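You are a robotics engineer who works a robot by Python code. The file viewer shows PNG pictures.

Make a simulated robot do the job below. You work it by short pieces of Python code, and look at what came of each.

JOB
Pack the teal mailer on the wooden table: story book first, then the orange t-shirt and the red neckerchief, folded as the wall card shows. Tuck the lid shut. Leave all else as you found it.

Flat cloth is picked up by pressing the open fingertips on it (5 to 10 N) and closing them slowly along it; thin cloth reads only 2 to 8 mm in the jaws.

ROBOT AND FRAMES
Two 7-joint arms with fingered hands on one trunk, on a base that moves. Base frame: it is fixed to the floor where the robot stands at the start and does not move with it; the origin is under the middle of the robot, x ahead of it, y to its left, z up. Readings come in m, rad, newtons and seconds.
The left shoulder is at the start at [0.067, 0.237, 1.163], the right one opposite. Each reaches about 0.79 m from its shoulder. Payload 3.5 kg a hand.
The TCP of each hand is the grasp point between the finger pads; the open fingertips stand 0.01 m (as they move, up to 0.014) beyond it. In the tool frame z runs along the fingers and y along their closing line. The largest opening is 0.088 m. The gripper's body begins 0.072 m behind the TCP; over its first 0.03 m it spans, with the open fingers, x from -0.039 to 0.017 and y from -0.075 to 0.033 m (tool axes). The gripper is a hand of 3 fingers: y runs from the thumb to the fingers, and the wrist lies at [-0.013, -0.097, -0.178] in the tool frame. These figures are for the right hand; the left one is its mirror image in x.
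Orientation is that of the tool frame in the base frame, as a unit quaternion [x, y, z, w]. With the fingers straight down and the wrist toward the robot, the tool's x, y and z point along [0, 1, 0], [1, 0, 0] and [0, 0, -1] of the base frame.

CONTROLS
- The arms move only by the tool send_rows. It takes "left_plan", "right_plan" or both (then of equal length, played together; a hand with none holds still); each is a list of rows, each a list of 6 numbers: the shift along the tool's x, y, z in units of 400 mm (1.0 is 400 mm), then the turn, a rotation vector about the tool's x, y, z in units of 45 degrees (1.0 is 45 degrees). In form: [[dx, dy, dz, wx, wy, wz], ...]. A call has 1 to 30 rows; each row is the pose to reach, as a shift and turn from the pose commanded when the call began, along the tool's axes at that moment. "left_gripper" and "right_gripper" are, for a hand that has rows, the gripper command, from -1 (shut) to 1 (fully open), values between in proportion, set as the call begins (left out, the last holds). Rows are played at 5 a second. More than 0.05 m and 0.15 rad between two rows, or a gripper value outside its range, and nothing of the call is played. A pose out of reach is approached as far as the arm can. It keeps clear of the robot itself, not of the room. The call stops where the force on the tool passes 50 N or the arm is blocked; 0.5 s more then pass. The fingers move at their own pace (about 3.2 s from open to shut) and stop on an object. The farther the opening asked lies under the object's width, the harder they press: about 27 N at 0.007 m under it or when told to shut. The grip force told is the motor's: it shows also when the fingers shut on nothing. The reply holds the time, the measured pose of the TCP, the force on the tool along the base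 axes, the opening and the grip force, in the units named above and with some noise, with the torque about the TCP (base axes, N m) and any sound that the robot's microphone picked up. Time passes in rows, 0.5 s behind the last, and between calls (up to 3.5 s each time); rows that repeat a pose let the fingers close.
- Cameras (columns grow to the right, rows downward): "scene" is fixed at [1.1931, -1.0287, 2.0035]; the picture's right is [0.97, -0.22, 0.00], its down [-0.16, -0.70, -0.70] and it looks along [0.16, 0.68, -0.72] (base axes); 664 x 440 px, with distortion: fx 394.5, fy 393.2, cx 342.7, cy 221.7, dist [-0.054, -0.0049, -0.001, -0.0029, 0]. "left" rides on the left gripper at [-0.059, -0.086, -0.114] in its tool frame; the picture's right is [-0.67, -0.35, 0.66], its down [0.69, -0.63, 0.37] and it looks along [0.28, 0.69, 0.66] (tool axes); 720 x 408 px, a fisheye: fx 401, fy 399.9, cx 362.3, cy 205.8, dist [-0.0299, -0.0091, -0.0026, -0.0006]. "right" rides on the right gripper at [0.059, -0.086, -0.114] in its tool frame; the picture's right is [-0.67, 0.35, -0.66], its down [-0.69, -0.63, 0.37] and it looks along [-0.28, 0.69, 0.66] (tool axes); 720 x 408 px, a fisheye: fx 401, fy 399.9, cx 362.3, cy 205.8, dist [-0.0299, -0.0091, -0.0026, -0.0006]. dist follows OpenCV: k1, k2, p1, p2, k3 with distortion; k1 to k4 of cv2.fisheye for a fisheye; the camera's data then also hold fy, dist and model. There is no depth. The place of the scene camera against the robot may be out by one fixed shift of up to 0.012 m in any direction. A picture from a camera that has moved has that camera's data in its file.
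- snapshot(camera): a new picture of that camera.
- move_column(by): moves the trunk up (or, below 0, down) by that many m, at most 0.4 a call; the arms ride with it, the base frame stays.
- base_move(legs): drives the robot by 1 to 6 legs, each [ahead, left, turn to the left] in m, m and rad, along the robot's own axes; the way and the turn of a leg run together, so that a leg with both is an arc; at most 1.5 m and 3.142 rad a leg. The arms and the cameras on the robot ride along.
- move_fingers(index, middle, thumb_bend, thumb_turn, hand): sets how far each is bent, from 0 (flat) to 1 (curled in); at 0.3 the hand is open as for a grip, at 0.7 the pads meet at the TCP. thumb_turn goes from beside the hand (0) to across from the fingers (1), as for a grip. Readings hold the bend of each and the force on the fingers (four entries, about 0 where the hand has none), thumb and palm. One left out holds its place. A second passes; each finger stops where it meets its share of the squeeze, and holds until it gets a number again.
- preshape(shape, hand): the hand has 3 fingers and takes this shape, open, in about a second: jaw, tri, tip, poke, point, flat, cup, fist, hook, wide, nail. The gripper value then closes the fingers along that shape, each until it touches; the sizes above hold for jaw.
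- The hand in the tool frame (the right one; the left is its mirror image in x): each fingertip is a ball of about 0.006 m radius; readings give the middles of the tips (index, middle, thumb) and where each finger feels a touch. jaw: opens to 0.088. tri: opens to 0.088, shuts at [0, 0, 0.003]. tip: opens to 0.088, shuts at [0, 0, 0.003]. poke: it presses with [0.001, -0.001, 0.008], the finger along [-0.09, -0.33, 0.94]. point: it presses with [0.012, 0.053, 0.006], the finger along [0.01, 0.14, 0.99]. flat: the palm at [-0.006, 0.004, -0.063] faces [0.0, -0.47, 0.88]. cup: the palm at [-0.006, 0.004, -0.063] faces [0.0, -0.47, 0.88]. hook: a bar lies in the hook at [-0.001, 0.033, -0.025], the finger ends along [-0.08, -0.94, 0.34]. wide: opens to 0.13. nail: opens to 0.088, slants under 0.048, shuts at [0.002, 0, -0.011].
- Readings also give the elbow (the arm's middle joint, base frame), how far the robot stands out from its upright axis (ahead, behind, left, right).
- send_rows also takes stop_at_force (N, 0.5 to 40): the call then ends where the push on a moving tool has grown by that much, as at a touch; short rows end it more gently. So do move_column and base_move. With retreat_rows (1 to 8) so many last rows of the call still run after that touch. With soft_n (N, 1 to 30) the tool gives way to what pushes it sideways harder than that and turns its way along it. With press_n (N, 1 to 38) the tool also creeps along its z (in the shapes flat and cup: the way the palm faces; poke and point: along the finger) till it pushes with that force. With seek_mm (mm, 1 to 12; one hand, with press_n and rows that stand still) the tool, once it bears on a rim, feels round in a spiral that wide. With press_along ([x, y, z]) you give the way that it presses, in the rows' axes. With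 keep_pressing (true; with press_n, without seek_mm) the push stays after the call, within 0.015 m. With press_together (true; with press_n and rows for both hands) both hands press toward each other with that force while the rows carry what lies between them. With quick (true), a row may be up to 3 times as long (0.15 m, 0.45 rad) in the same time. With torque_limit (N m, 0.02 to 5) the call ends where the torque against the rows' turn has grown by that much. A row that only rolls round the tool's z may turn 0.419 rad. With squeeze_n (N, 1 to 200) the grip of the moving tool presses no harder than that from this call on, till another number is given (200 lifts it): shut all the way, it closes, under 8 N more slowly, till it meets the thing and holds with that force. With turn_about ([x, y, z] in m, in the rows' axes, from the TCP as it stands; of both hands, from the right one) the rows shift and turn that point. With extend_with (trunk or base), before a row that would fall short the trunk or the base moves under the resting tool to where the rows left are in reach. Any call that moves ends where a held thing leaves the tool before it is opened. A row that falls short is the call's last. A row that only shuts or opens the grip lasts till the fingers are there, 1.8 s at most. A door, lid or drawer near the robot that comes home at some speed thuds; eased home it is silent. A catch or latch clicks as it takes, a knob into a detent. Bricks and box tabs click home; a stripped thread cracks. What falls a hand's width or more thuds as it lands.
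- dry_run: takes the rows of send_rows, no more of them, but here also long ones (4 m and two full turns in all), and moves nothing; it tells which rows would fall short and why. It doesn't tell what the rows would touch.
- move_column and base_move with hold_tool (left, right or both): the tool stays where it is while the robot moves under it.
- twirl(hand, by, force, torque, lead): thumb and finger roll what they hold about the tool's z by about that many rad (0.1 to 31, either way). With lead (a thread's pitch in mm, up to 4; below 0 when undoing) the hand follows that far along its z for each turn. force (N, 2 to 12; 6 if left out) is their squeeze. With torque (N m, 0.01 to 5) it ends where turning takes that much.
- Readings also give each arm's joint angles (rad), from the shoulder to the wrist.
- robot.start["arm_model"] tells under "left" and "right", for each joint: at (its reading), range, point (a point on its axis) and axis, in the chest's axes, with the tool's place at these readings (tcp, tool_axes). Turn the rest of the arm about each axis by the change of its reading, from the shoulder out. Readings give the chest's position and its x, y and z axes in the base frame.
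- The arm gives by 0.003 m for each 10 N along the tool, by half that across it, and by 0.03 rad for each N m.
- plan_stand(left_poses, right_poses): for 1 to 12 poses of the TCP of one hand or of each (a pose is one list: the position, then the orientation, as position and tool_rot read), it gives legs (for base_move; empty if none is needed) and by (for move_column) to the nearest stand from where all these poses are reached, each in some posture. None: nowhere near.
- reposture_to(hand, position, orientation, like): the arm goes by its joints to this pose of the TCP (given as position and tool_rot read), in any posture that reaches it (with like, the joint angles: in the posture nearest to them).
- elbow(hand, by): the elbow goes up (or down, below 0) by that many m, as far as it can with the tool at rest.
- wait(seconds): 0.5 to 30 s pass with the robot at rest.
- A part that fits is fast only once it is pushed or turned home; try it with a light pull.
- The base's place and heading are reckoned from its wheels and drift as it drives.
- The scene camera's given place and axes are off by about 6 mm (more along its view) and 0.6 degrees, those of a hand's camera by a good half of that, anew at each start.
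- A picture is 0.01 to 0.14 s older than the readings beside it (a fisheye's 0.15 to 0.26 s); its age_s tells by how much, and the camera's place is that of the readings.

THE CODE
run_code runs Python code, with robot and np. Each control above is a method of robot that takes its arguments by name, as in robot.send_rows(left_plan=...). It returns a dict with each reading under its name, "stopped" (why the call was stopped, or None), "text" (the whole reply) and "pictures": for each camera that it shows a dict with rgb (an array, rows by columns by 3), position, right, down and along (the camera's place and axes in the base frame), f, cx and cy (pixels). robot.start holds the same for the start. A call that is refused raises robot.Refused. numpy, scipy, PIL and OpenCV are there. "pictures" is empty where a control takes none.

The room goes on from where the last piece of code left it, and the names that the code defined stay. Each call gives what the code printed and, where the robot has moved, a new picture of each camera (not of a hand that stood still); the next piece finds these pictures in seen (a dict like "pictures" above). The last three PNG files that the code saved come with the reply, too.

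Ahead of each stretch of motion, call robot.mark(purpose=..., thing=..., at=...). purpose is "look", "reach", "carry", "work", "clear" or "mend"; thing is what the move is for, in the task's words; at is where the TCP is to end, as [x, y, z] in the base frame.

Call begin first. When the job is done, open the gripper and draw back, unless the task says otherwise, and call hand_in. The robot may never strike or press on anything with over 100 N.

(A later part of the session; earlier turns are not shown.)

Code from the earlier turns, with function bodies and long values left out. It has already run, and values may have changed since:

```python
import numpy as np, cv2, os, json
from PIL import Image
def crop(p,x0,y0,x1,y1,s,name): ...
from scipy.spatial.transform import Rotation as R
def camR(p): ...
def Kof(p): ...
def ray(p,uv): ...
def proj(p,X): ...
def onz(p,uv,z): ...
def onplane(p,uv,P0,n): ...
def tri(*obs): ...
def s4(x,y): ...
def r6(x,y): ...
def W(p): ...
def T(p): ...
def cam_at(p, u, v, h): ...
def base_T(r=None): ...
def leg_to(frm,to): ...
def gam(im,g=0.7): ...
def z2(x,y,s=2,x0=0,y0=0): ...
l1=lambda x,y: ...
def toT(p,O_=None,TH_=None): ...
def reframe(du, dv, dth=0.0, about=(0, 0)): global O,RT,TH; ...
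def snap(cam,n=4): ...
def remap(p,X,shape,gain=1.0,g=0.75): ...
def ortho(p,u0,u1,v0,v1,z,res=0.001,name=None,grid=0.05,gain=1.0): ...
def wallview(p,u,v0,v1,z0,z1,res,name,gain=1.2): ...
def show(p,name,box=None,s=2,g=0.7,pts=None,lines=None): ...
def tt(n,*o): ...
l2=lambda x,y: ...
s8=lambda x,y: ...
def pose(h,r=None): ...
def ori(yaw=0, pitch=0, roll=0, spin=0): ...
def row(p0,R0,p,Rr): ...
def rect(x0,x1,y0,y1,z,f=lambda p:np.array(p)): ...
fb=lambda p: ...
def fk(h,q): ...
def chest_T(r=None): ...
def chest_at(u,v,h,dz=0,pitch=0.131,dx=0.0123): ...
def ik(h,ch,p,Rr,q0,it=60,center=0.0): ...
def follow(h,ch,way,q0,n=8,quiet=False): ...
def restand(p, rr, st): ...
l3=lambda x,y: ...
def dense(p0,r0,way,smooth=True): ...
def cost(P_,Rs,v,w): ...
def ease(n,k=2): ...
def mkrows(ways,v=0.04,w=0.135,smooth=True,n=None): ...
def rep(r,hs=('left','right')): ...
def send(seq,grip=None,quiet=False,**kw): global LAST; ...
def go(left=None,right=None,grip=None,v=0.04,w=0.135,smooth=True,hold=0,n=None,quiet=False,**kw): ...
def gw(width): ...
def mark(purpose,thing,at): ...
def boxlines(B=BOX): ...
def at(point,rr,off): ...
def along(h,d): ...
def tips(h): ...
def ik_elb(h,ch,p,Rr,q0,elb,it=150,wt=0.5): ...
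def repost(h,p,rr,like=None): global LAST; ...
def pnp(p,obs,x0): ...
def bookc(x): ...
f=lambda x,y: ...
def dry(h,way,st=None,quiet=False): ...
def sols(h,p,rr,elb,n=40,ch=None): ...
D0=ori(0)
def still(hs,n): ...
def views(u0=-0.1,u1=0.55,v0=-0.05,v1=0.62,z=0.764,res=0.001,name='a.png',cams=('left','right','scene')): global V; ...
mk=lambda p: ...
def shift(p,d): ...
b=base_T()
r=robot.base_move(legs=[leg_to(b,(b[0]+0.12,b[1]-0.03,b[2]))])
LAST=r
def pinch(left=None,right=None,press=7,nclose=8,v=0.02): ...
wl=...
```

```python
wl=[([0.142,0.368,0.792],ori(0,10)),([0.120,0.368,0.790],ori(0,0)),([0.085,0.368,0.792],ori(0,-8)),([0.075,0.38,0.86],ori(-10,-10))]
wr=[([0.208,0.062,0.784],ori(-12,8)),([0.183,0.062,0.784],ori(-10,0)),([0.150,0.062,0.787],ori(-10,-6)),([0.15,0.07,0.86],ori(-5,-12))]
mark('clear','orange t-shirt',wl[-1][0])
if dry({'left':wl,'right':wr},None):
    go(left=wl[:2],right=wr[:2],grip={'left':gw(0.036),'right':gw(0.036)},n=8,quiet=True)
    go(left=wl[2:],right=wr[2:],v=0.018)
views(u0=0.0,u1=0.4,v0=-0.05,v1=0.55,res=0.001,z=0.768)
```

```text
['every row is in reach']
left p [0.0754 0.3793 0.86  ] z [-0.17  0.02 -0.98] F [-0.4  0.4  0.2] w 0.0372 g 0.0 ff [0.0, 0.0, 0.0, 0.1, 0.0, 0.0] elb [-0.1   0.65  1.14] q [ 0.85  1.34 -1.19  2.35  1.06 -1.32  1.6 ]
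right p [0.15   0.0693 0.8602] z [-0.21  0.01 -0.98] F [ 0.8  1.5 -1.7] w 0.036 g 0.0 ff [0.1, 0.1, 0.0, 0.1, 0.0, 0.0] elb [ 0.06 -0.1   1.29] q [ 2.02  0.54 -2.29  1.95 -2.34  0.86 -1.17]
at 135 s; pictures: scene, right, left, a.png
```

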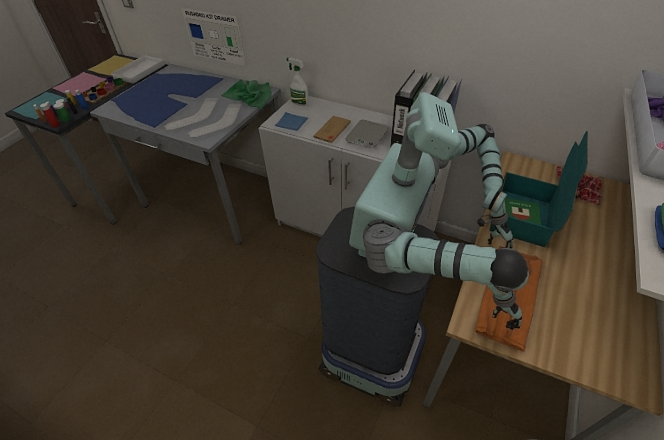

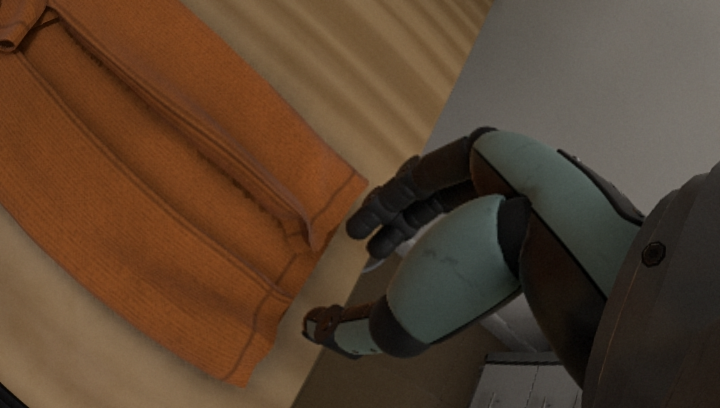

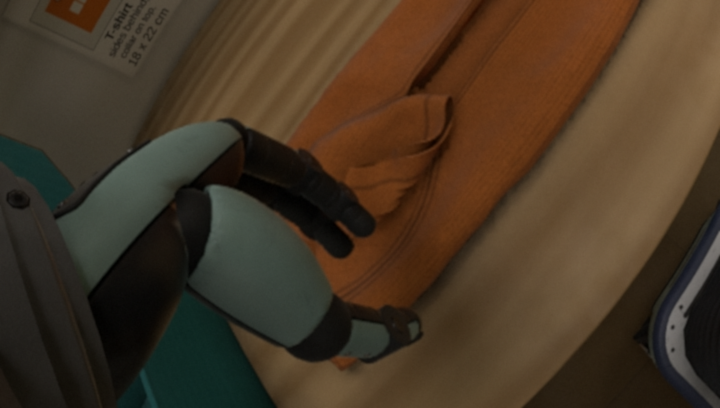

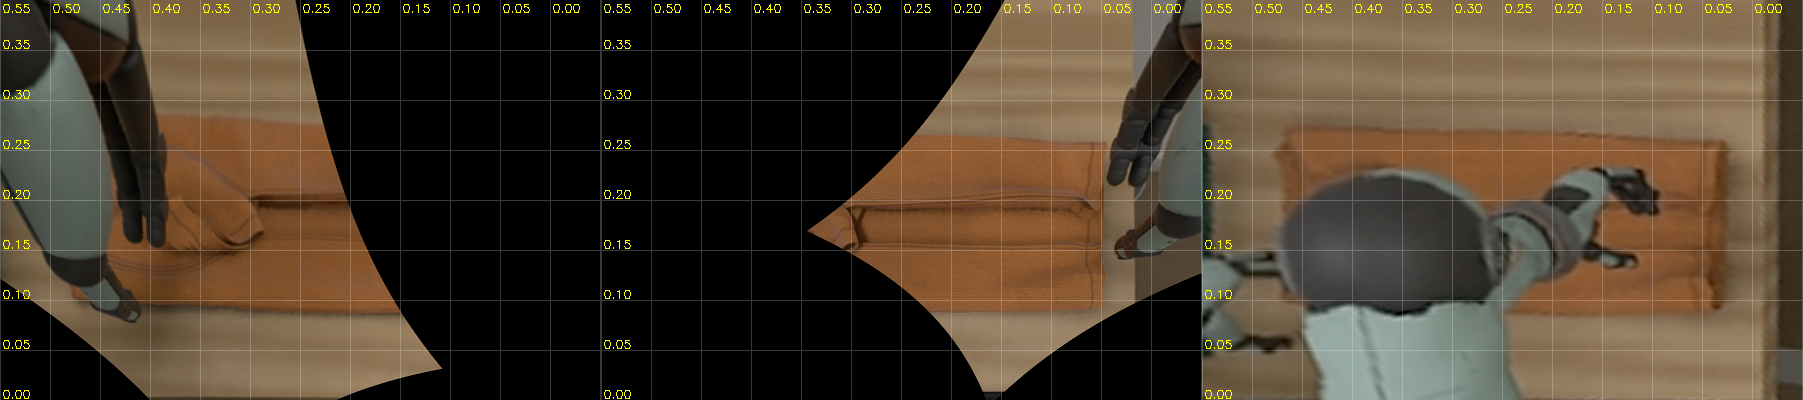

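```python
ST=(-0.255,0.35,0.0)
cpos,cR=chest_T(); b=base_T(); print(cpos,b, np.arcsin(-cR[2,0]))
def chest_for(st):
    cpos,cR=chest_T(); b=base_T(); Rd=R.from_euler('z',st[2]-b[2]).as_matrix()
    return Rd@(cpos-[b[0],b[1],0])+[st[0],st[1],0],Rd@cR
chs=chest_for(ST)
wayR=[([0.245,0.458,0.771],ori(88)),([0.245,0.27,0.90],ori(88,5)),([0.245,0.09,0.795],ori(88,15)),([0.245,0.04,0.85],ori(60,0)),([0.245,0.07,0.775],ori(0)),([0.15,0.25,1.08],ori(0)),([0.1,0.46,1.0],ori(0)),([0.22,0.47,0.80],ori(0,-10))]
for q,pts in sols('right',[0.245,0.44,0.88],ori(88),[0.0,0.0,1.2],ch=chs):
    print('R',q.round(2),pts[3].round(2)); follow('right',chs,wayR,q)
wayL=[([0.115,0.44,0.88],ori(-70)),([0.115,0.455,0.771],ori(-70)),([0.115,0.27,0.90],ori(-70,-5)),([0.115,0.09,0.795],ori(-70,-15)),([0.115,0.04,0.85],ori(-60,0)),([0.245,0.25,0.775],ori(0)),([0.15,0.43,1.08],ori(0)),([0.1,0.64,1.0],ori(0)),([0.22,0.65,0.80],ori(0,-10))]
print('L'); follow('left',chs,wayL,LAST['left_joint angles'])
dry({'left':wayL[:5],'right':[([0.245,0.44,0.88],ori(88))]+wayR[:4]},None,ST)
```

```text
[-0.2867  0.1484  1.1802] [-0.2908  0.1504  0.0082] 0.10831165061001688
R [ 1.54  0.38 -1.57  1.17 -1.35  0.8   2.25] [0.11 0.11 1.15]
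[0.245 0.458 0.771] q [ 1.33  0.12 -1.55  0.76 -1.31  0.78  1.97] err 0.000 elb [0.08 0.17 1.07] wr [0.25 0.36 0.95]
[0.245 0.27  0.9  ] q [ 1.37  0.89 -1.46  1.52 -1.24  0.85  1.94] err 0.000 elb [ 0.07 -0.04  1.16] wr [0.25 0.16 1.07]
[0.245 0.09  0.795] q [ 0.96  0.97 -1.25  1.06 -0.96  1.23  0.99] err 0.000 elb [ 0.   -0.09  1.08] wr [ 0.25 -0.05  0.94]
[0.245 0.04  0.85 ] q [ 1.11  1.3  -1.43  1.54 -1.15  0.7   1.97] err 0.000 elb [-0.03 -0.14  1.16] wr [ 0.21 -0.05  1.03]
[0.245 0.07  0.775] q [ 0.28  0.56 -0.24  1.77 -2.83  1.34  2.97] err 0.126 elb [-0.13 -0.04  0.93] wr [0.14 0.05 0.96]
[0.15 0.25 1.08] q [ 1.2   0.79 -0.59  2.35 -2.83  2.62  2.97] err 0.220 elb [ 0.06 -0.04  1.12] wr [0.05 0.21 1.27]
[0.1  0.46 1.  ] q [ 1.3   0.24 -0.94  2.09 -2.83  2.49  2.97] err 0.366 elb [0.09 0.13 1.09] wr [0.02 0.38 1.21]
[0.22 0.47 0.8 ] q [ 0.83  0.02 -0.85  1.45 -2.83  1.62  2.97] err 0.367 elb [0.   0.16 0.96] wr [0.13 0.41 1.01]
R [ 1.92  0.22 -2.27  1.16 -2.81 -0.53 -1.32] [0.1  0.18 1.24]
[0.245 0.458 0.771] q [ 1.62  0.01 -2.31  0.75 -2.83 -0.6  -1.35] err 0.000 elb [0.08 0.21 1.13] wr [0.25 0.36 0.95]
[0.245 0.27  0.9  ] q [ 1.87  0.75 -2.26  1.5  -2.83 -0.58 -1.64] err 0.000 elb [0.09 0.03 1.26] wr [0.25 0.16 1.07]
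[0.245 0.09  0.795] q [ 1.34  0.94 -2.06  1.06 -2.69 -1.13 -1.9 ] err 0.000 elb [ 0.05 -0.06  1.14] wr [ 0.25 -0.05  0.94]
[0.245 0.04  0.85 ] q [ 1.71  1.16 -2.38  1.52 -2.83 -0.48 -1.72] err 0.000 elb [ 0.03 -0.09  1.25] wr [ 0.21 -0.05  1.03]
[0.245 0.07  0.775] q [ 1.03  1.13 -1.52  1.76 -2.83  0.88 -1.9 ] err 0.033 elb [-0.01 -0.12  1.12] wr [0.15 0.06 0.95]
[0.15 0.25 1.08] q [ 1.98  1.09 -1.53  2.34 -2.4   1.64 -1.88] err 0.033 elb [ 0.03 -0.04  1.32] wr [0.05 0.24 1.26]
[0.1  0.46 1.  ] q [ 2.    0.26 -1.56  1.91 -2.53  1.81 -1.58] err 0.000 elb [0.09 0.19 1.28] wr [0.   0.45 1.18]
[0.22 0.47 0.8 ] q [ 1.51  0.04 -1.69  1.11 -2.51  1.31 -1.88] err 0.000 elb [0.08 0.21 1.11] wr [0.16 0.46 0.99]
R [ 1.54  0.38 -1.58  1.17  2.21 -0.79 -0.48] [0.11 0.11 1.15]
[0.245 0.458 0.771] q [ 1.32  0.12 -1.53  0.76  2.21 -0.79 -0.76] err 0.000 elb [0.08 0.17 1.07] wr [0.25 0.36 0.95]
[0.245 0.27  0.9  ] q [ 1.36  0.89 -1.44  1.51  2.34 -0.86 -0.75] err 0.000 elb [ 0.06 -0.04  1.16] wr [0.25 0.16 1.07]
[0.245 0.09  0.795] q [ 0.91  0.96 -1.15  1.06  2.78 -1.26 -1.42] err 0.000 elb [-0.   -0.09  1.07] wr [ 0.25 -0.05  0.94]
[0.245 0.04  0.85 ] q [ 1.1   1.3  -1.42  1.54  2.34 -0.7  -0.81] err 0.000 elb [-0.03 -0.14  1.16] wr [ 0.21 -0.05  1.03]
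[0.245 0.07  0.775] q [ 0.91  1.12 -1.35  1.76  0.7  -0.93  1.6 ] err 0.000 elb [-0.02 -0.12  1.1 ] wr [0.15 0.06 0.95]
[0.15 0.25 1.08] q [ 1.69  1.04 -1.2   2.34  1.81 -1.95  2.31] err 0.000 elb [ 0.05 -0.05  1.26] wr [0.05 0.24 1.26]
[0.1  0.46 1.  ] q [ 1.84  0.24 -1.44  1.91  1.75 -2.04  2.74] err 0.000 elb [0.1  0.18 1.24] wr [0.   0.45 1.18]
[0.22 0.47 0.8 ] q [ 1.38  0.04 -1.5   1.1   1.23 -1.45  1.95] err 0.000 elb [0.07 0.2  1.08] wr [0.16 0.46 0.99]
R [ 1.77  0.32 -1.99  1.17 -0.62  0.56  1.97] [0.11 0.15 1.21]
[0.245 0.458 0.771] q [ 1.49  0.09 -1.96  0.76 -0.65  0.62  1.78] err 0.000 elb [0.09 0.19 1.11] wr [0.25 0.36 0.95]
[0.245 0.27  0.9  ] q [ 1.66  0.86 -1.9   1.51 -0.64  0.63  1.67] err 0.000 elb [ 0.08 -0.01  1.22] wr [0.25 0.16 1.07]
[0.245 0.09  0.795] q [ 1.15  0.99 -1.65  1.06 -0.57  1.14  0.84] err 0.000 elb [ 0.02 -0.08  1.11] wr [ 0.25 -0.05  0.94]
[0.245 0.04  0.85 ] q [ 1.46  1.28 -1.95  1.53 -0.62  0.52  1.68] err 0.000 elb [-0.   -0.12  1.21] wr [ 0.21 -0.05  1.03]
[0.245 0.07  0.775] q [ 1.67  0.88 -2.48  1.74  0.29 -0.67  2.61] err 0.000 elb [ 0.07 -0.03  1.22] wr [0.15 0.06 0.95]
[0.15 0.25 1.08] q [ 2.84  0.68 -2.52  2.32  1.48 -0.59  2.22] err 0.000 elb [-0.07  0.11  1.48] wr [0.05 0.24 1.26]
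[0.1  0.46 1.  ] q [ 2.75  0.03 -2.12  1.89  1.87 -0.75  2.46] err 0.000 elb [-0.06  0.29  1.41] wr [0.   0.45 1.18]
[0.22 0.47 0.8 ] q [ 1.94 -0.17 -2.36  1.09  1.88 -0.72  1.96] err 0.000 elb [0.06 0.28 1.2 ] wr [0.16 0.46 0.99]
L
[0.115 0.44  0.88 ] q [ 1.09  1.09 -1.31  2.19  1.32 -0.85  0.41] err 0.000 elb [0.01 0.8  1.13] wr [0.09 0.54 1.06]
[0.115 0.455 0.771] q [ 0.89  0.98 -1.38  1.96  1.13 -0.66  0.22] err 0.000 elb [-0.01  0.79  1.06] wr [0.09 0.55 0.95]
[0.115 0.27  0.9  ] q [ 1.3   0.51 -1.31  1.9   1.35 -1.23  0.82] err 0.000 elb [0.09 0.64 1.1 ] wr [0.1  0.35 1.09]
[0.115 0.09  0.795] q [ 1.37 -0.35 -1.35  0.67  1.44 -1.11  0.4 ] err 0.000 elb [0.01 0.4  1.07] wr [0.11 0.14 0.99]
[0.115 0.04  0.85 ] q [ 1.43 -0.29 -1.38  0.92  1.14 -0.98  0.87] err 0.000 elb [0.03 0.41 1.09] wr [0.08 0.13 1.03]
[0.245 0.25  0.775] q [ 1.19  0.07 -1.39  1.14  0.85 -1.47  1.95] err 0.000 elb [0.06 0.52 1.03] wr [0.15 0.26 0.95]
[0.15 0.43 1.08] q [ 1.49  0.89 -0.97  2.31  1.92 -2.29  2.44] err 0.000 elb [0.07 0.72 1.2 ] wr [0.05 0.44 1.26]
[0.1  0.64 1.  ] q [ 0.18  1.24  0.05  2.48  1.55 -1.88  1.55] err 0.046 elb [-0.16  0.87  1.08] wr [0.02 0.67 1.17]
[0.22 0.65 0.8 ] q [ 0.38  0.79 -0.36  1.78  1.05 -1.54  0.98] err 0.003 elb [-0.1   0.79  0.97] wr [0.16 0.66 0.99]
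["left hand would fall short: row 4, 5 (row 4: the arm would meet the robot's body; short by 0.015 m and 0.017 rad; no clear posture reaches the last pose from here; it does with the base 0.071 m ahead and -0.071 to the left; it does with the tool turned by [-0.209, -0.157, 0.0] rad about the base axes; with extend_with the robot looks for a place from which the rows are in reach)"]
at 135 s; pictures: scene
```

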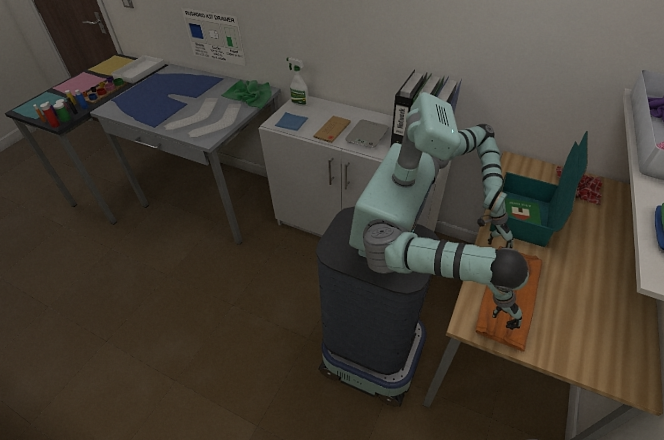

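```python
for ST in [(-0.255,0.32,0.0),(-0.255,0.30,0.0),(-0.265,0.31,0.0)]:
    wayL=[([0.115,0.44,0.88],ori(-70)),([0.115,0.455,0.771],ori(-70)),([0.115,0.27,0.90],ori(-70,-3)),([0.115,0.09,0.795],ori(-70,-5)),([0.115,0.04,0.795],ori(-70,0)),([0.115,0.04,0.85],ori(-60,0))]
    wayR=[([0.245,0.44,0.88],ori(82)),([0.245,0.458,0.771],ori(82)),([0.245,0.27,0.90],ori(85,5)),([0.245,0.09,0.795],ori(88,10)),([0.245,0.04,0.795],ori(88,0)),([0.245,0.04,0.85],ori(80,0))]
    print(ST); dry({'left':wayL,'right':wayR},None,ST)
ST=(-0.255,0.31,0.0); ch=chest_T(); qR=np.array(LAST['right_joint angles'])
pp,rr=restand([0.245,0.42,0.89],ori(82),ST)
q,e,er,pts=ik_elb('right',ch,pp,rr,[1.54,0.38,-1.58,1.17,2.21,-0.79,-0.48],[0.05,-0.1,1.15]); print(q.round(2),e,er)
for s in np.linspace(0,1,11):
    x,M,pt,_=fk('right',qR+(q-qR)*s); M=ch[1]@M; X=ch[1]@x+ch[0]; print(X.round(2),'cam',(X+M@[0.059,-0.086,-0.114]).round(2),'wr',(ch[1]@pt[5]+ch[0]).round(2))
```

```text
(-0.255, 0.32, 0.0)
['every row is in reach']
(-0.255, 0.3, 0.0)
['every row is in reach']
(-0.265, 0.31, 0.0)
['every row is in reach']
[ 1.51  0.34 -1.47  1.19  1.98 -0.82 -0.21] 2.1138016631127878e-16 7.804847979353523e-16
[0.15 0.07 0.86] cam [0.09 0.13 0.99] wr [0.09 0.06 1.06]
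[0.11 0.12 0.86] cam [0.11 0.16 1.  ] wr [0.1  0.08 1.05]
[0.1  0.19 0.87] cam [0.14 0.19 1.02] wr [0.11 0.1  1.05]
[0.11 0.25 0.9 ] cam [0.17 0.19 1.03] wr [0.12 0.12 1.06]
[0.14 0.3  0.94] cam [0.2  0.19 1.03] wr [0.13 0.14 1.06]
[0.19 0.32 0.96] cam [0.22 0.18 1.02] wr [0.14 0.15 1.06]
[0.24 0.31 0.97] cam [0.22 0.16 1.  ] wr [0.15 0.16 1.06]
[0.28 0.29 0.95] cam [0.21 0.16 0.98] wr [0.17 0.17 1.07]
[0.28 0.27 0.93] cam [0.18 0.16 0.97] wr [0.18 0.17 1.07]
[0.25 0.26 0.9 ] cam [0.16 0.17 0.98] wr [0.19 0.17 1.07]
[0.21 0.26 0.89] cam [0.14 0.19 1.  ] wr [0.21 0.17 1.07]
at 135 s; pictures: scene
```

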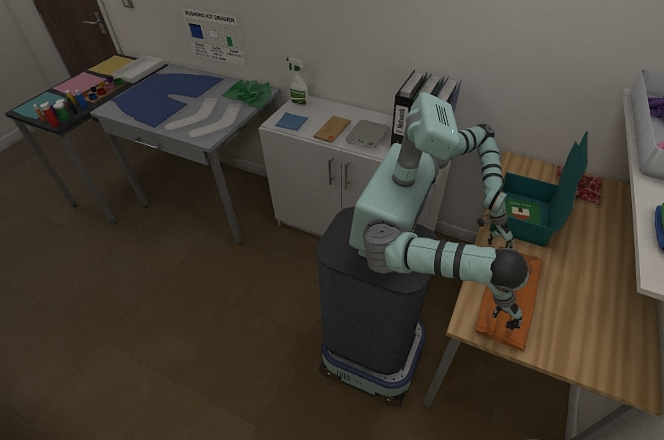

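```python
mark('reach','orange t-shirt',[0.245,0.458,0.771])
repost('right',pp,rr,q)
wl=[restand([0.11,0.44,0.885],ori(-70),ST)]
if dry('left',wl):
    go(left=wl)
    r=robot.base_move(legs=[leg_to(base_T(),ST)]); LAST=r; rep(r); print(base_T())
views(u0=-0.02,u1=0.42,v0=0.05,v1=0.65,res=0.001,z=0.766)
```

```text
right p [0.2079 0.265  0.8898] z [-0.  0. -1.] F [2.  0.8 0.2] w 0.036 g 0.2 ff [0.1, 0.0, 0.0, 0.0, 0.0, 0.0] elb [ 0.07 -0.08  1.14] q [ 1.49  0.35 -1.43  1.22  1.93 -0.85 -0.17]
['every row is in reach']
left p [0.073  0.2829 0.8844] z [ 0.  0. -1.] F [-1.3 -0.5  1.5] w 0.0372 g 0.0 ff [0.1, 0.1, 0.0, 0.0, 0.1, 0.0] elb [-0.06  0.63  1.15] q [ 1.08  1.24 -1.32  2.25  1.38 -0.77  0.29]
left p [0.1081 0.443  0.8838] z [ 0.  0. -1.] F [ 0.1 -1.9  1.6] w 0.0372 g 0.1 ff [0.0, 0.1, 0.1, 0.0, 0.1, 0.0] elb [-0.02  0.79  1.15] q [ 1.08  1.25 -1.32  2.25  1.38 -0.77  0.29]
right p [0.2429 0.4241 0.8894] z [-0. -0. -1.] F [-0.5 -1.3  0.6] w 0.036 g 0.0 ff [0.1, 0.0, 0.0, 0.0, 0.0, 0.1] elb [0.1  0.08 1.14] q [ 1.49  0.35 -1.43  1.22  1.93 -0.85 -0.17]
[-0.2576  0.3013  0.0022]
at 143 s; pictures: scene, right, left, a.png
```

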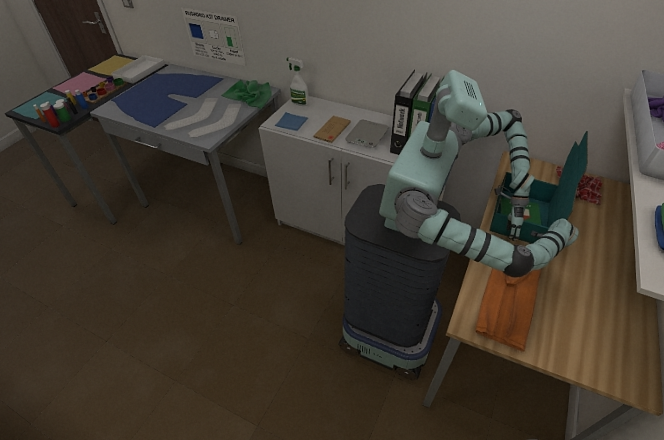

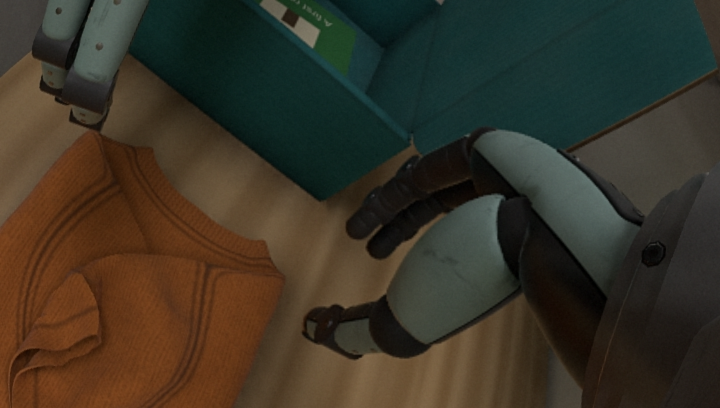

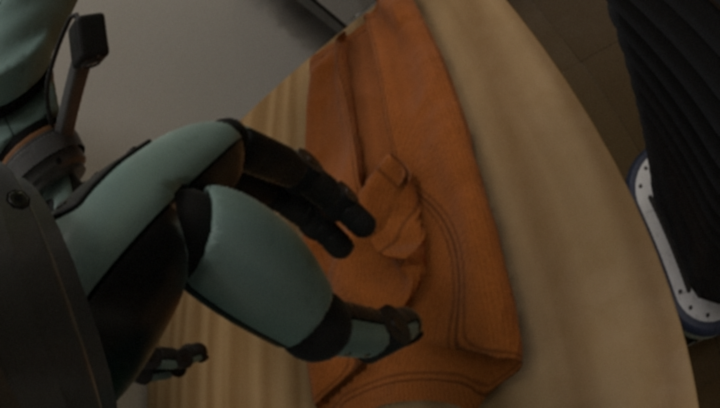

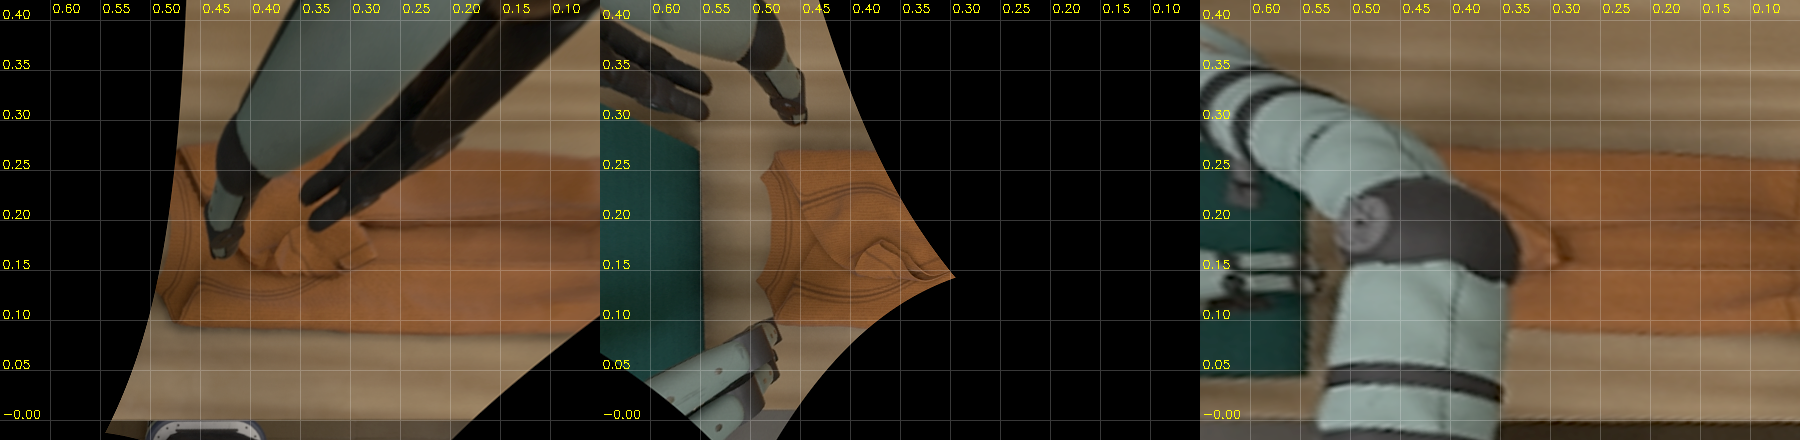

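```python
a=ortho(V['left'],0.06,0.30,0.36,0.57,0.767,0.0003,grid=0.02); b=ortho(V['right'],0.06,0.30,0.36,0.57,0.767,0.0003,grid=0.02)
Image.fromarray(np.hstack([a,b])).save('a.png')
print(onz(V['right'],[(322,201),(133,56)],0.76))
tt('near corner',(V['left'],(521,366)),(V['right'],(91,130)));tt('near collar tip',(V['left'],(485,394)),(V['right'],(153,148)))
```

```text
[[0.2738 0.5581 0.76  ]
 [0.0739 0.5512 0.76  ]]
near corner [0.098  0.4761 0.7638] [[0.8, -1.2], [1.2, -0.1]]
near collar tip [0.134  0.4922 0.7595] [[-8.9, 9.8], [-11.3, 1.1]]
at 143 s; pictures: a.png
```

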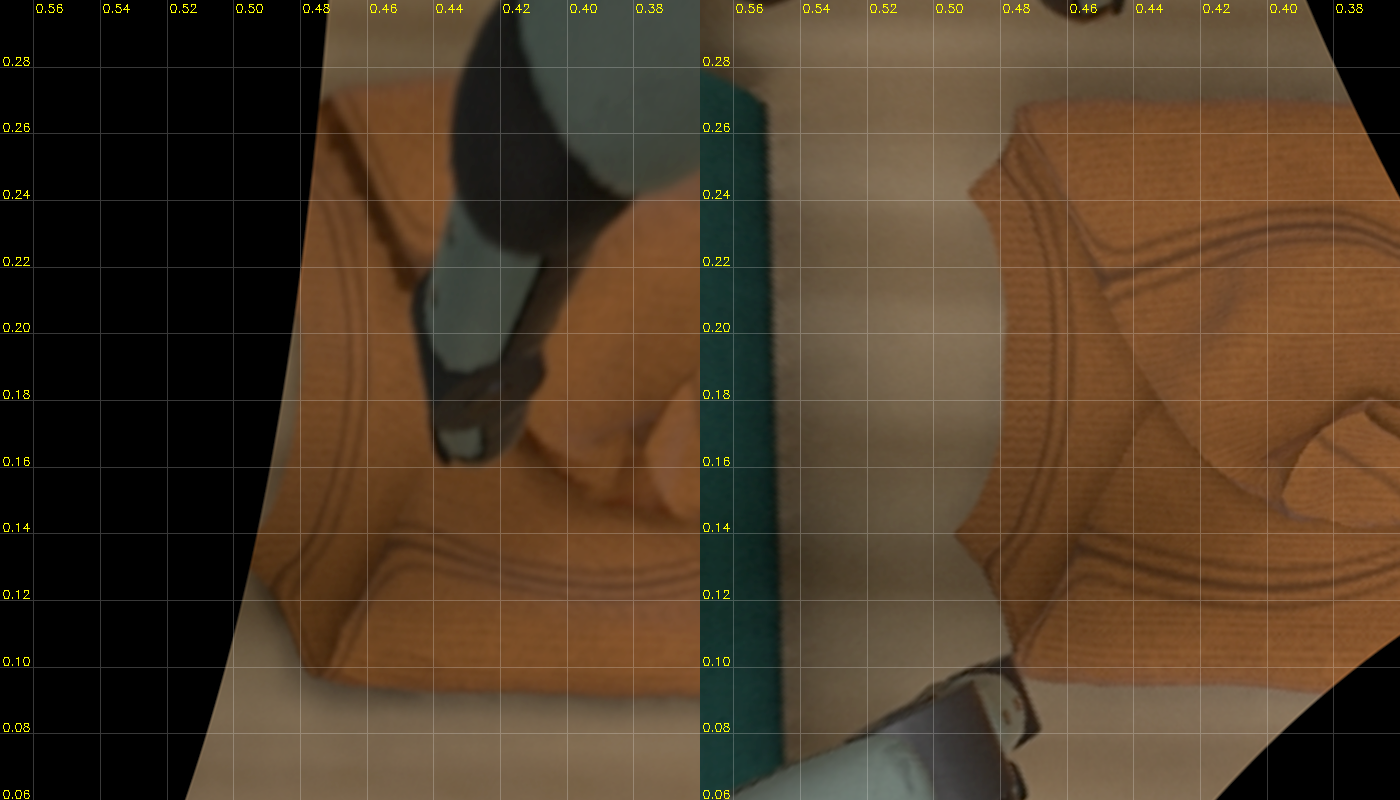

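```python
oL,oR=ori(-70),ori(82)
pinch(left=[([0.117,0.453,0.81],oL),([0.118,0.455,0.777],oL)],right=[([0.245,0.452,0.81],oR),([0.2455,0.455,0.777],oR)],press=8,v=0.025)
views(u0=-0.02,u1=0.42,v0=0.0,v1=0.6,res=0.001,z=0.766)
```

```text
left p [0.1178 0.4528 0.7728] z [ 0.  0. -1.] F [1.2 2.2 8.4] w 0.0 g 26.5 ff [0.0, 0.0, 0.1, 0.0, 0.0, 0.0] elb [-0.03  0.77  1.08] q [ 0.88  1.09 -1.38  1.97  1.23 -0.59  0.07]
right p [0.2451 0.4538 0.7726] z [-0. -0. -1.] F [-1.2 -0.8  8.9] w 0.0 g 27.1 ff [0.0, 0.1, 0.1, 0.0, 0.0, 0.0] elb [0.06 0.16 1.06] q [ 1.28  0.01 -1.35  0.68  1.92 -0.82 -0.55]
at 150 s; pictures: scene, right, left, a.png
```

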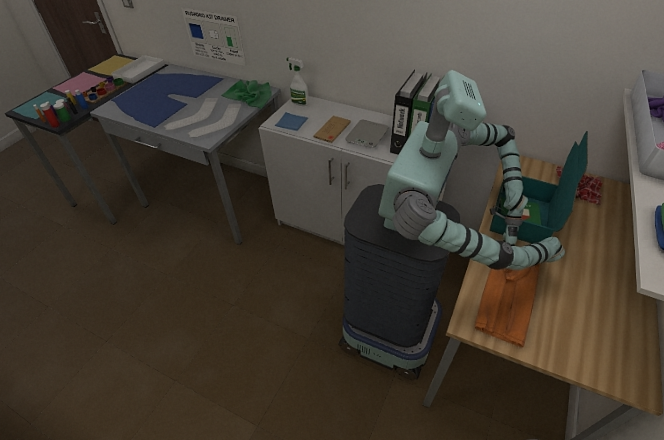

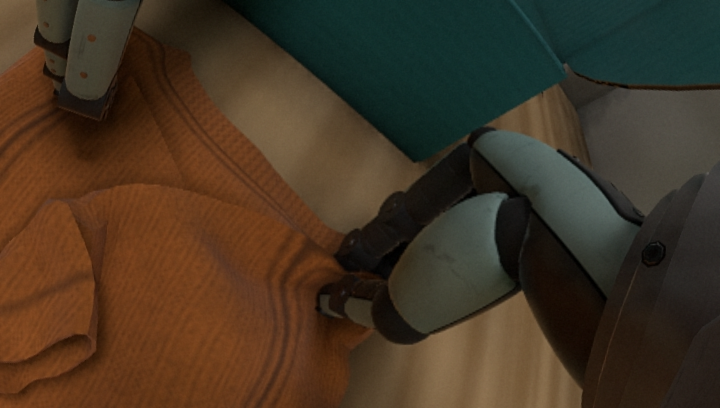

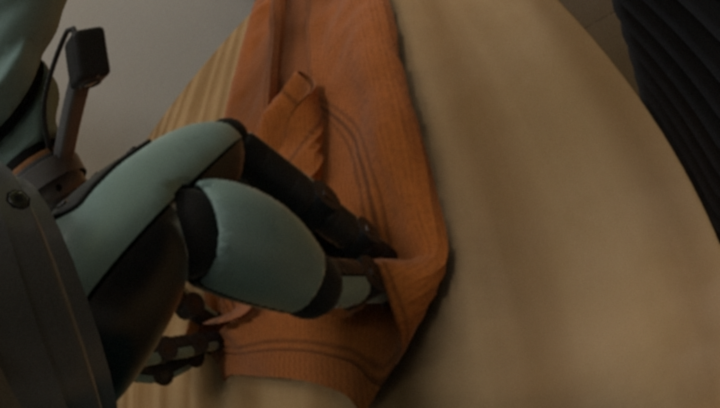

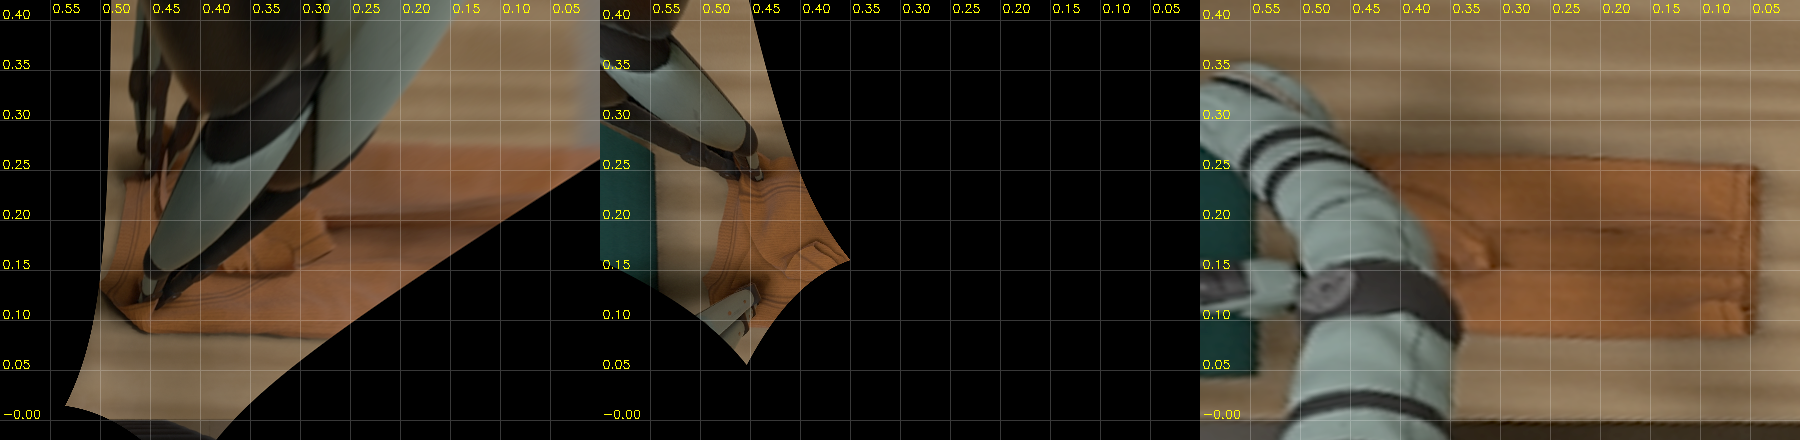

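```python
mark('work','orange t-shirt',[0.106,0.094,0.80])
wl=[([0.118,0.448,0.80],oL),([0.116,0.40,0.865],oL),([0.114,0.34,0.89],ori(-70,-2))]
wr=[([0.245,0.449,0.80],oR),([0.243,0.401,0.865],oR),([0.241,0.341,0.89],ori(84,3))]
if dry({'left':wl,'right':wr},None): go(left=wl,right=wr,v=0.022)
S=snap('scene'); show(S,'a.png',(460,210,590,360),6)
```

```text
['every row is in reach']
left p [0.1132 0.3407 0.8875] z [-0.02  0.04 -1.  ] F [ 0.2 -1.2 -1.6] w 0.0 g 27.2 ff [0.0, 0.0, 0.0, 0.0, 0.1, 0.0] elb [0.05 0.71 1.11] q [ 1.18  0.89 -1.32  2.15  1.3  -1.03  0.65]
right p [0.2409 0.3402 0.8877] z [ 0.01  0.06 -1.  ] F [-1.2  1.4 -0.4] w 0.0 g 26.6 ff [0.1, 0.0, 0.0, 0.0, 0.0, 0.1] elb [ 0.09 -0.01  1.12] q [ 1.34  0.6  -1.34  1.44  1.92 -0.87 -0.3 ]
at 153 s; pictures: scene, right, left, a.png
```

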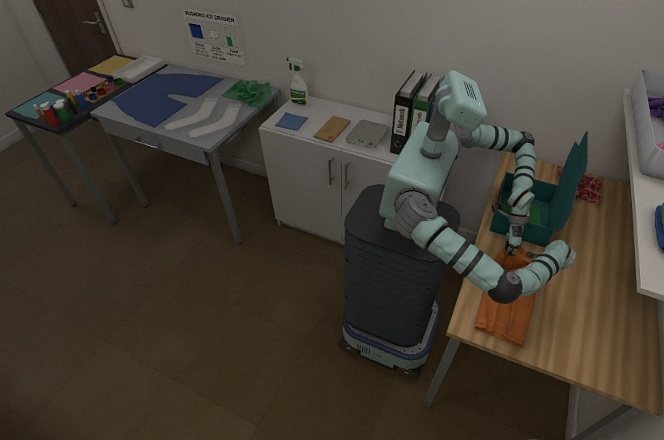

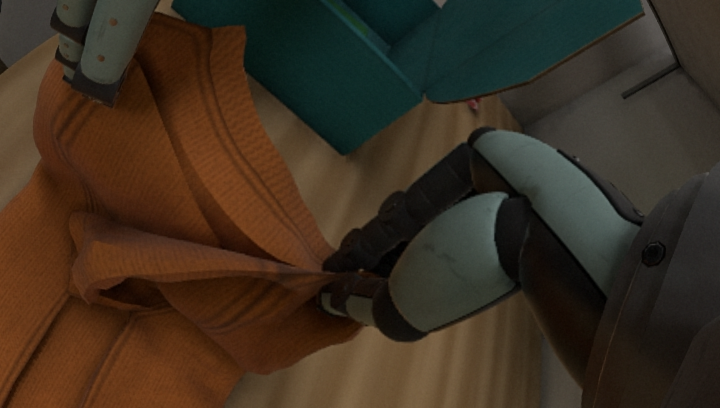

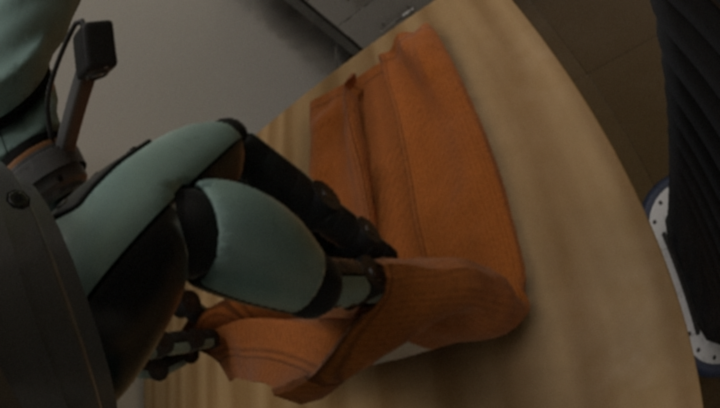

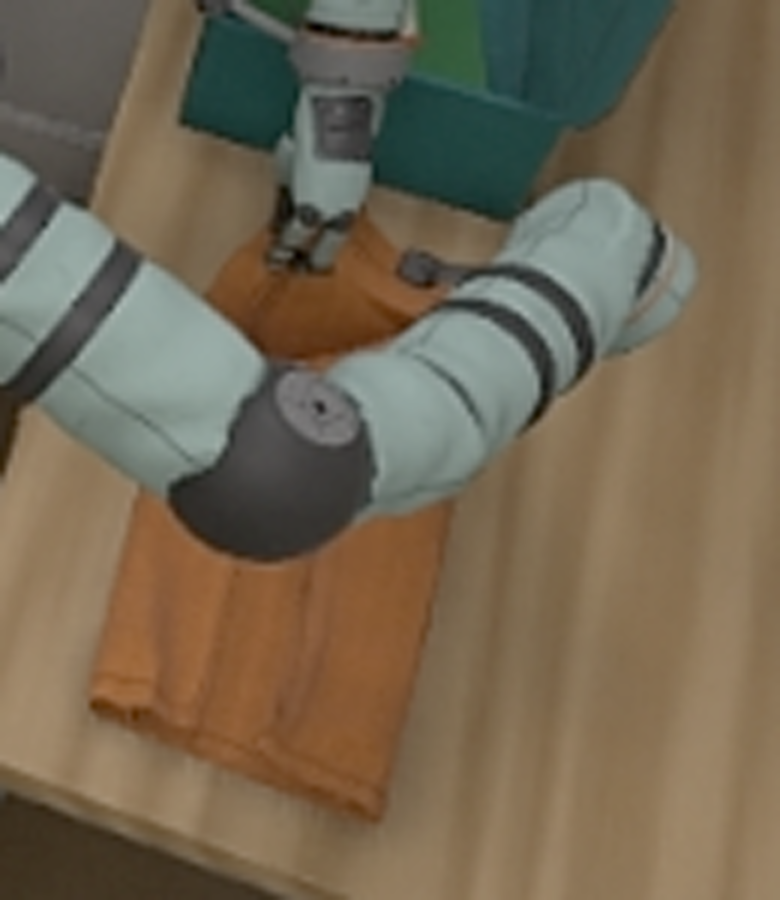

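```python
for pl_ in (-35,-25,-15):
    wl=[([0.111,0.26,0.895],ori(-72,pl_*.3)),([0.107,0.17,0.862],ori(-75,pl_*.7)),([0.104,0.10,0.808],ori(-78,pl_))]
    wr=[([0.239,0.26,0.895],ori(86,12)),([0.236,0.17,0.862],ori(88,24)),([0.233,0.098,0.808],ori(90,32))]
    if dry({'left':wl,'right':wr},None): print(pl_); go(left=wl,right=wr,v=0.025); break
views(u0=0.0,u1=0.36,v0=-0.02,v1=0.4,res=0.0007,z=0.775)
```

```text
["left hand would fall short: row 3 (row 3: the arm would meet the robot's body; short by 0.026 m and 0.052 rad; no clear posture reaches the last pose from here; it does with the base 0.0 m ahead and -0.1 to the left; it does with the tool turned by [-0.227, -0.052, -0.105] rad about the base axes; with extend_with the robot looks for a place from which the rows are in reach)"]
['every row is in reach']
-25
left p [0.1038 0.0994 0.8079] z [-0.08  0.41 -0.91] F [-0.5 -0.2  3.5] w 0.0 g 27.3 ff [0.0, 0.0, 0.1, 0.0, 0.0, 0.0] elb [0.04 0.38 1.1 ] q [ 1.49 -0.21 -1.51  0.91  1.72 -1.27  0.43]
right p [0.2332 0.0977 0.8076] z [-0.01  0.53 -0.85] F [ 0.7 -0.4 -1.1] w 0.0 g 27.2 ff [0.1, 0.1, 0.0, 0.0, 0.0, 0.0] elb [-0.03 -0.1   1.  ] q [ 0.66  0.73 -0.56  1.02  2.65 -1.6  -1.26]
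at 161 s; pictures: scene, right, left, a.png
```

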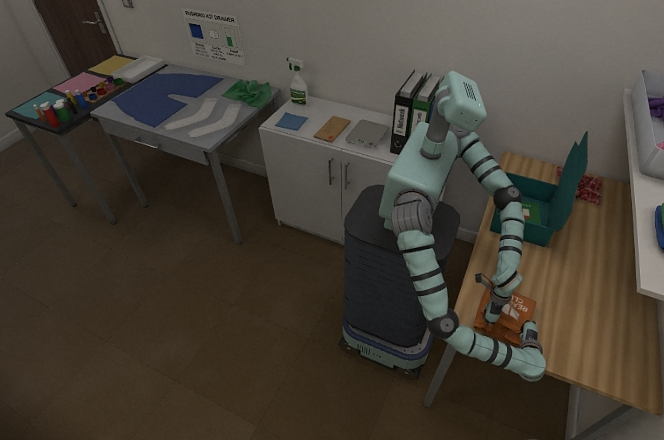

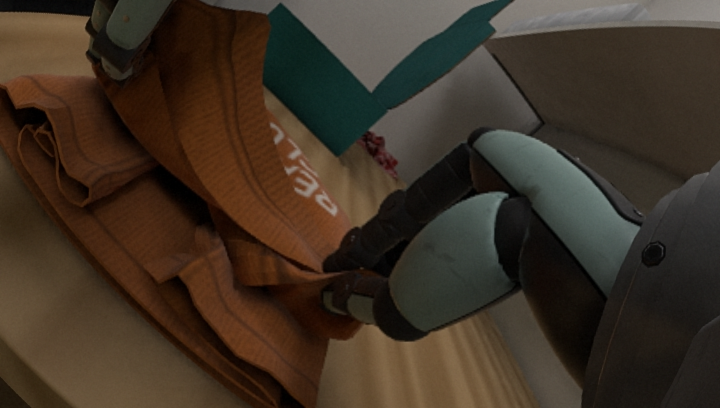

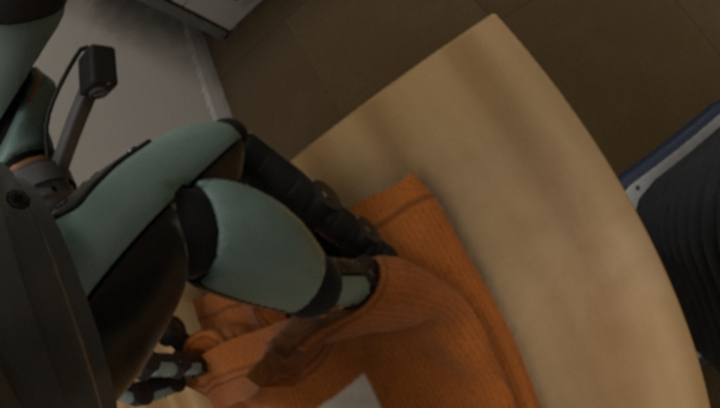

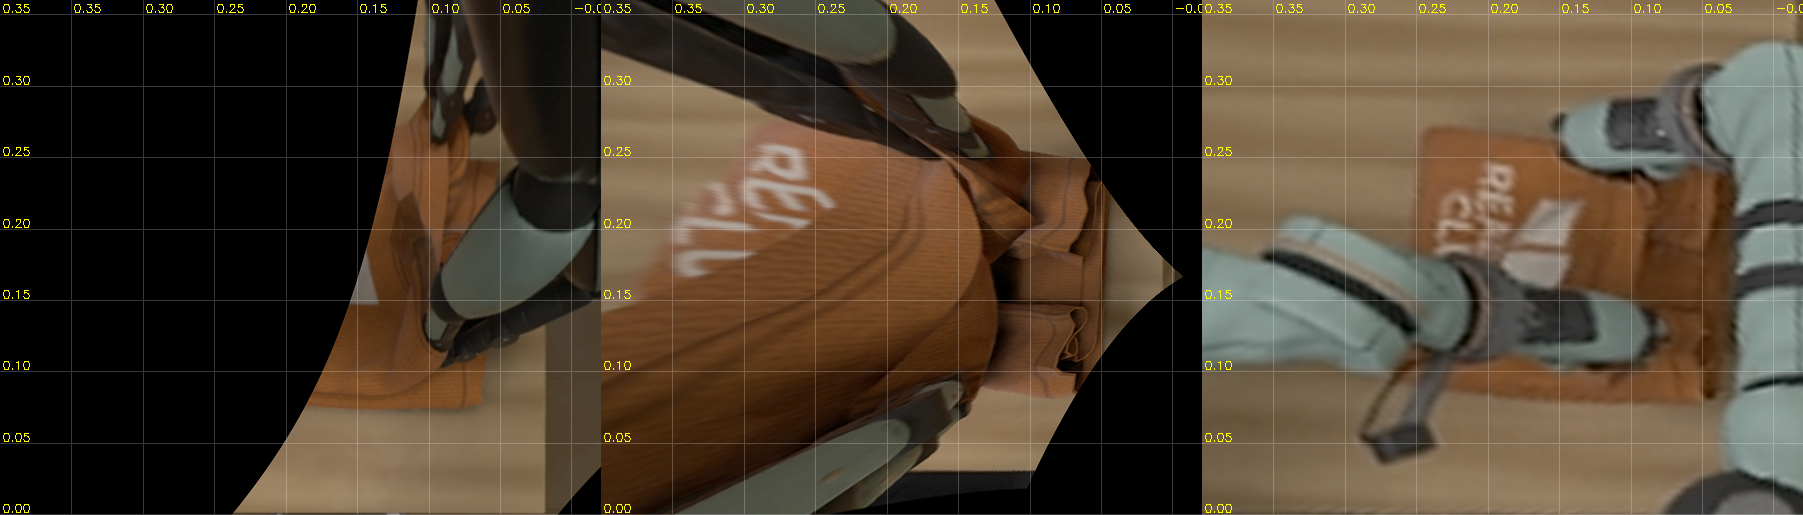

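```python
wl=[([0.102,0.112,0.794],ori(-78,-18))]; wr=[([0.233,0.112,0.794],ori(90,25))]
wl2=[([0.101,0.095,0.795],ori(-78,-8)),([0.100,0.070,0.797],ori(-78,0))]; wr2=[([0.232,0.094,0.793],ori(90,10)),([0.23,0.070,0.792],ori(90,0))]
wl3=[([0.098,0.04,0.802],ori(-78,4)),([0.095,0.03,0.86],ori(-70,6))]; wr3=[([0.226,0.025,0.794],ori(90,0)),([0.226,0.01,0.86],ori(85,0))]
if dry({'left':wl+wl2+wl3,'right':wr+wr2+wr3},None):
    go(left=wl,right=wr,v=0.01,quiet=True)
    mark('clear','orange t-shirt',wr3[-1][0])
    go(left=wl2,right=wr2,grip={'left':gw(0.036),'right':gw(0.036)},n=8,quiet=True)
    go(left=wl3,right=wr3,v=0.016)
views(u0=0.0,u1=0.36,v0=-0.05,v1=0.37,res=0.0007,z=0.775)
```

```text
['every row is in reach']
left p [0.0956 0.0301 0.8602] z [ 0.04 -0.1  -0.99] F [ 1.  -0.8  1.1] w 0.0363 g 0.1 ff [0.0, 0.1, 0.1, 0.0, 0.0, 0.1] elb [0.07 0.42 1.1 ] q [ 1.48 -0.06 -1.52  1.31  1.04 -0.82  0.96]
right p [0.2264 0.0103 0.86  ] z [ 0. -0. -1.] F [-0.  -0.8 -1.6] w 0.0372 g 0.1 ff [0.1, 0.0, 0.0, 0.1, 0.0, 0.0] elb [-0.05 -0.17  1.08] q [ 0.74  1.1  -0.7   1.46  2.25 -1.42 -0.83]
at 167 s; pictures: scene, right, left, a.png
```

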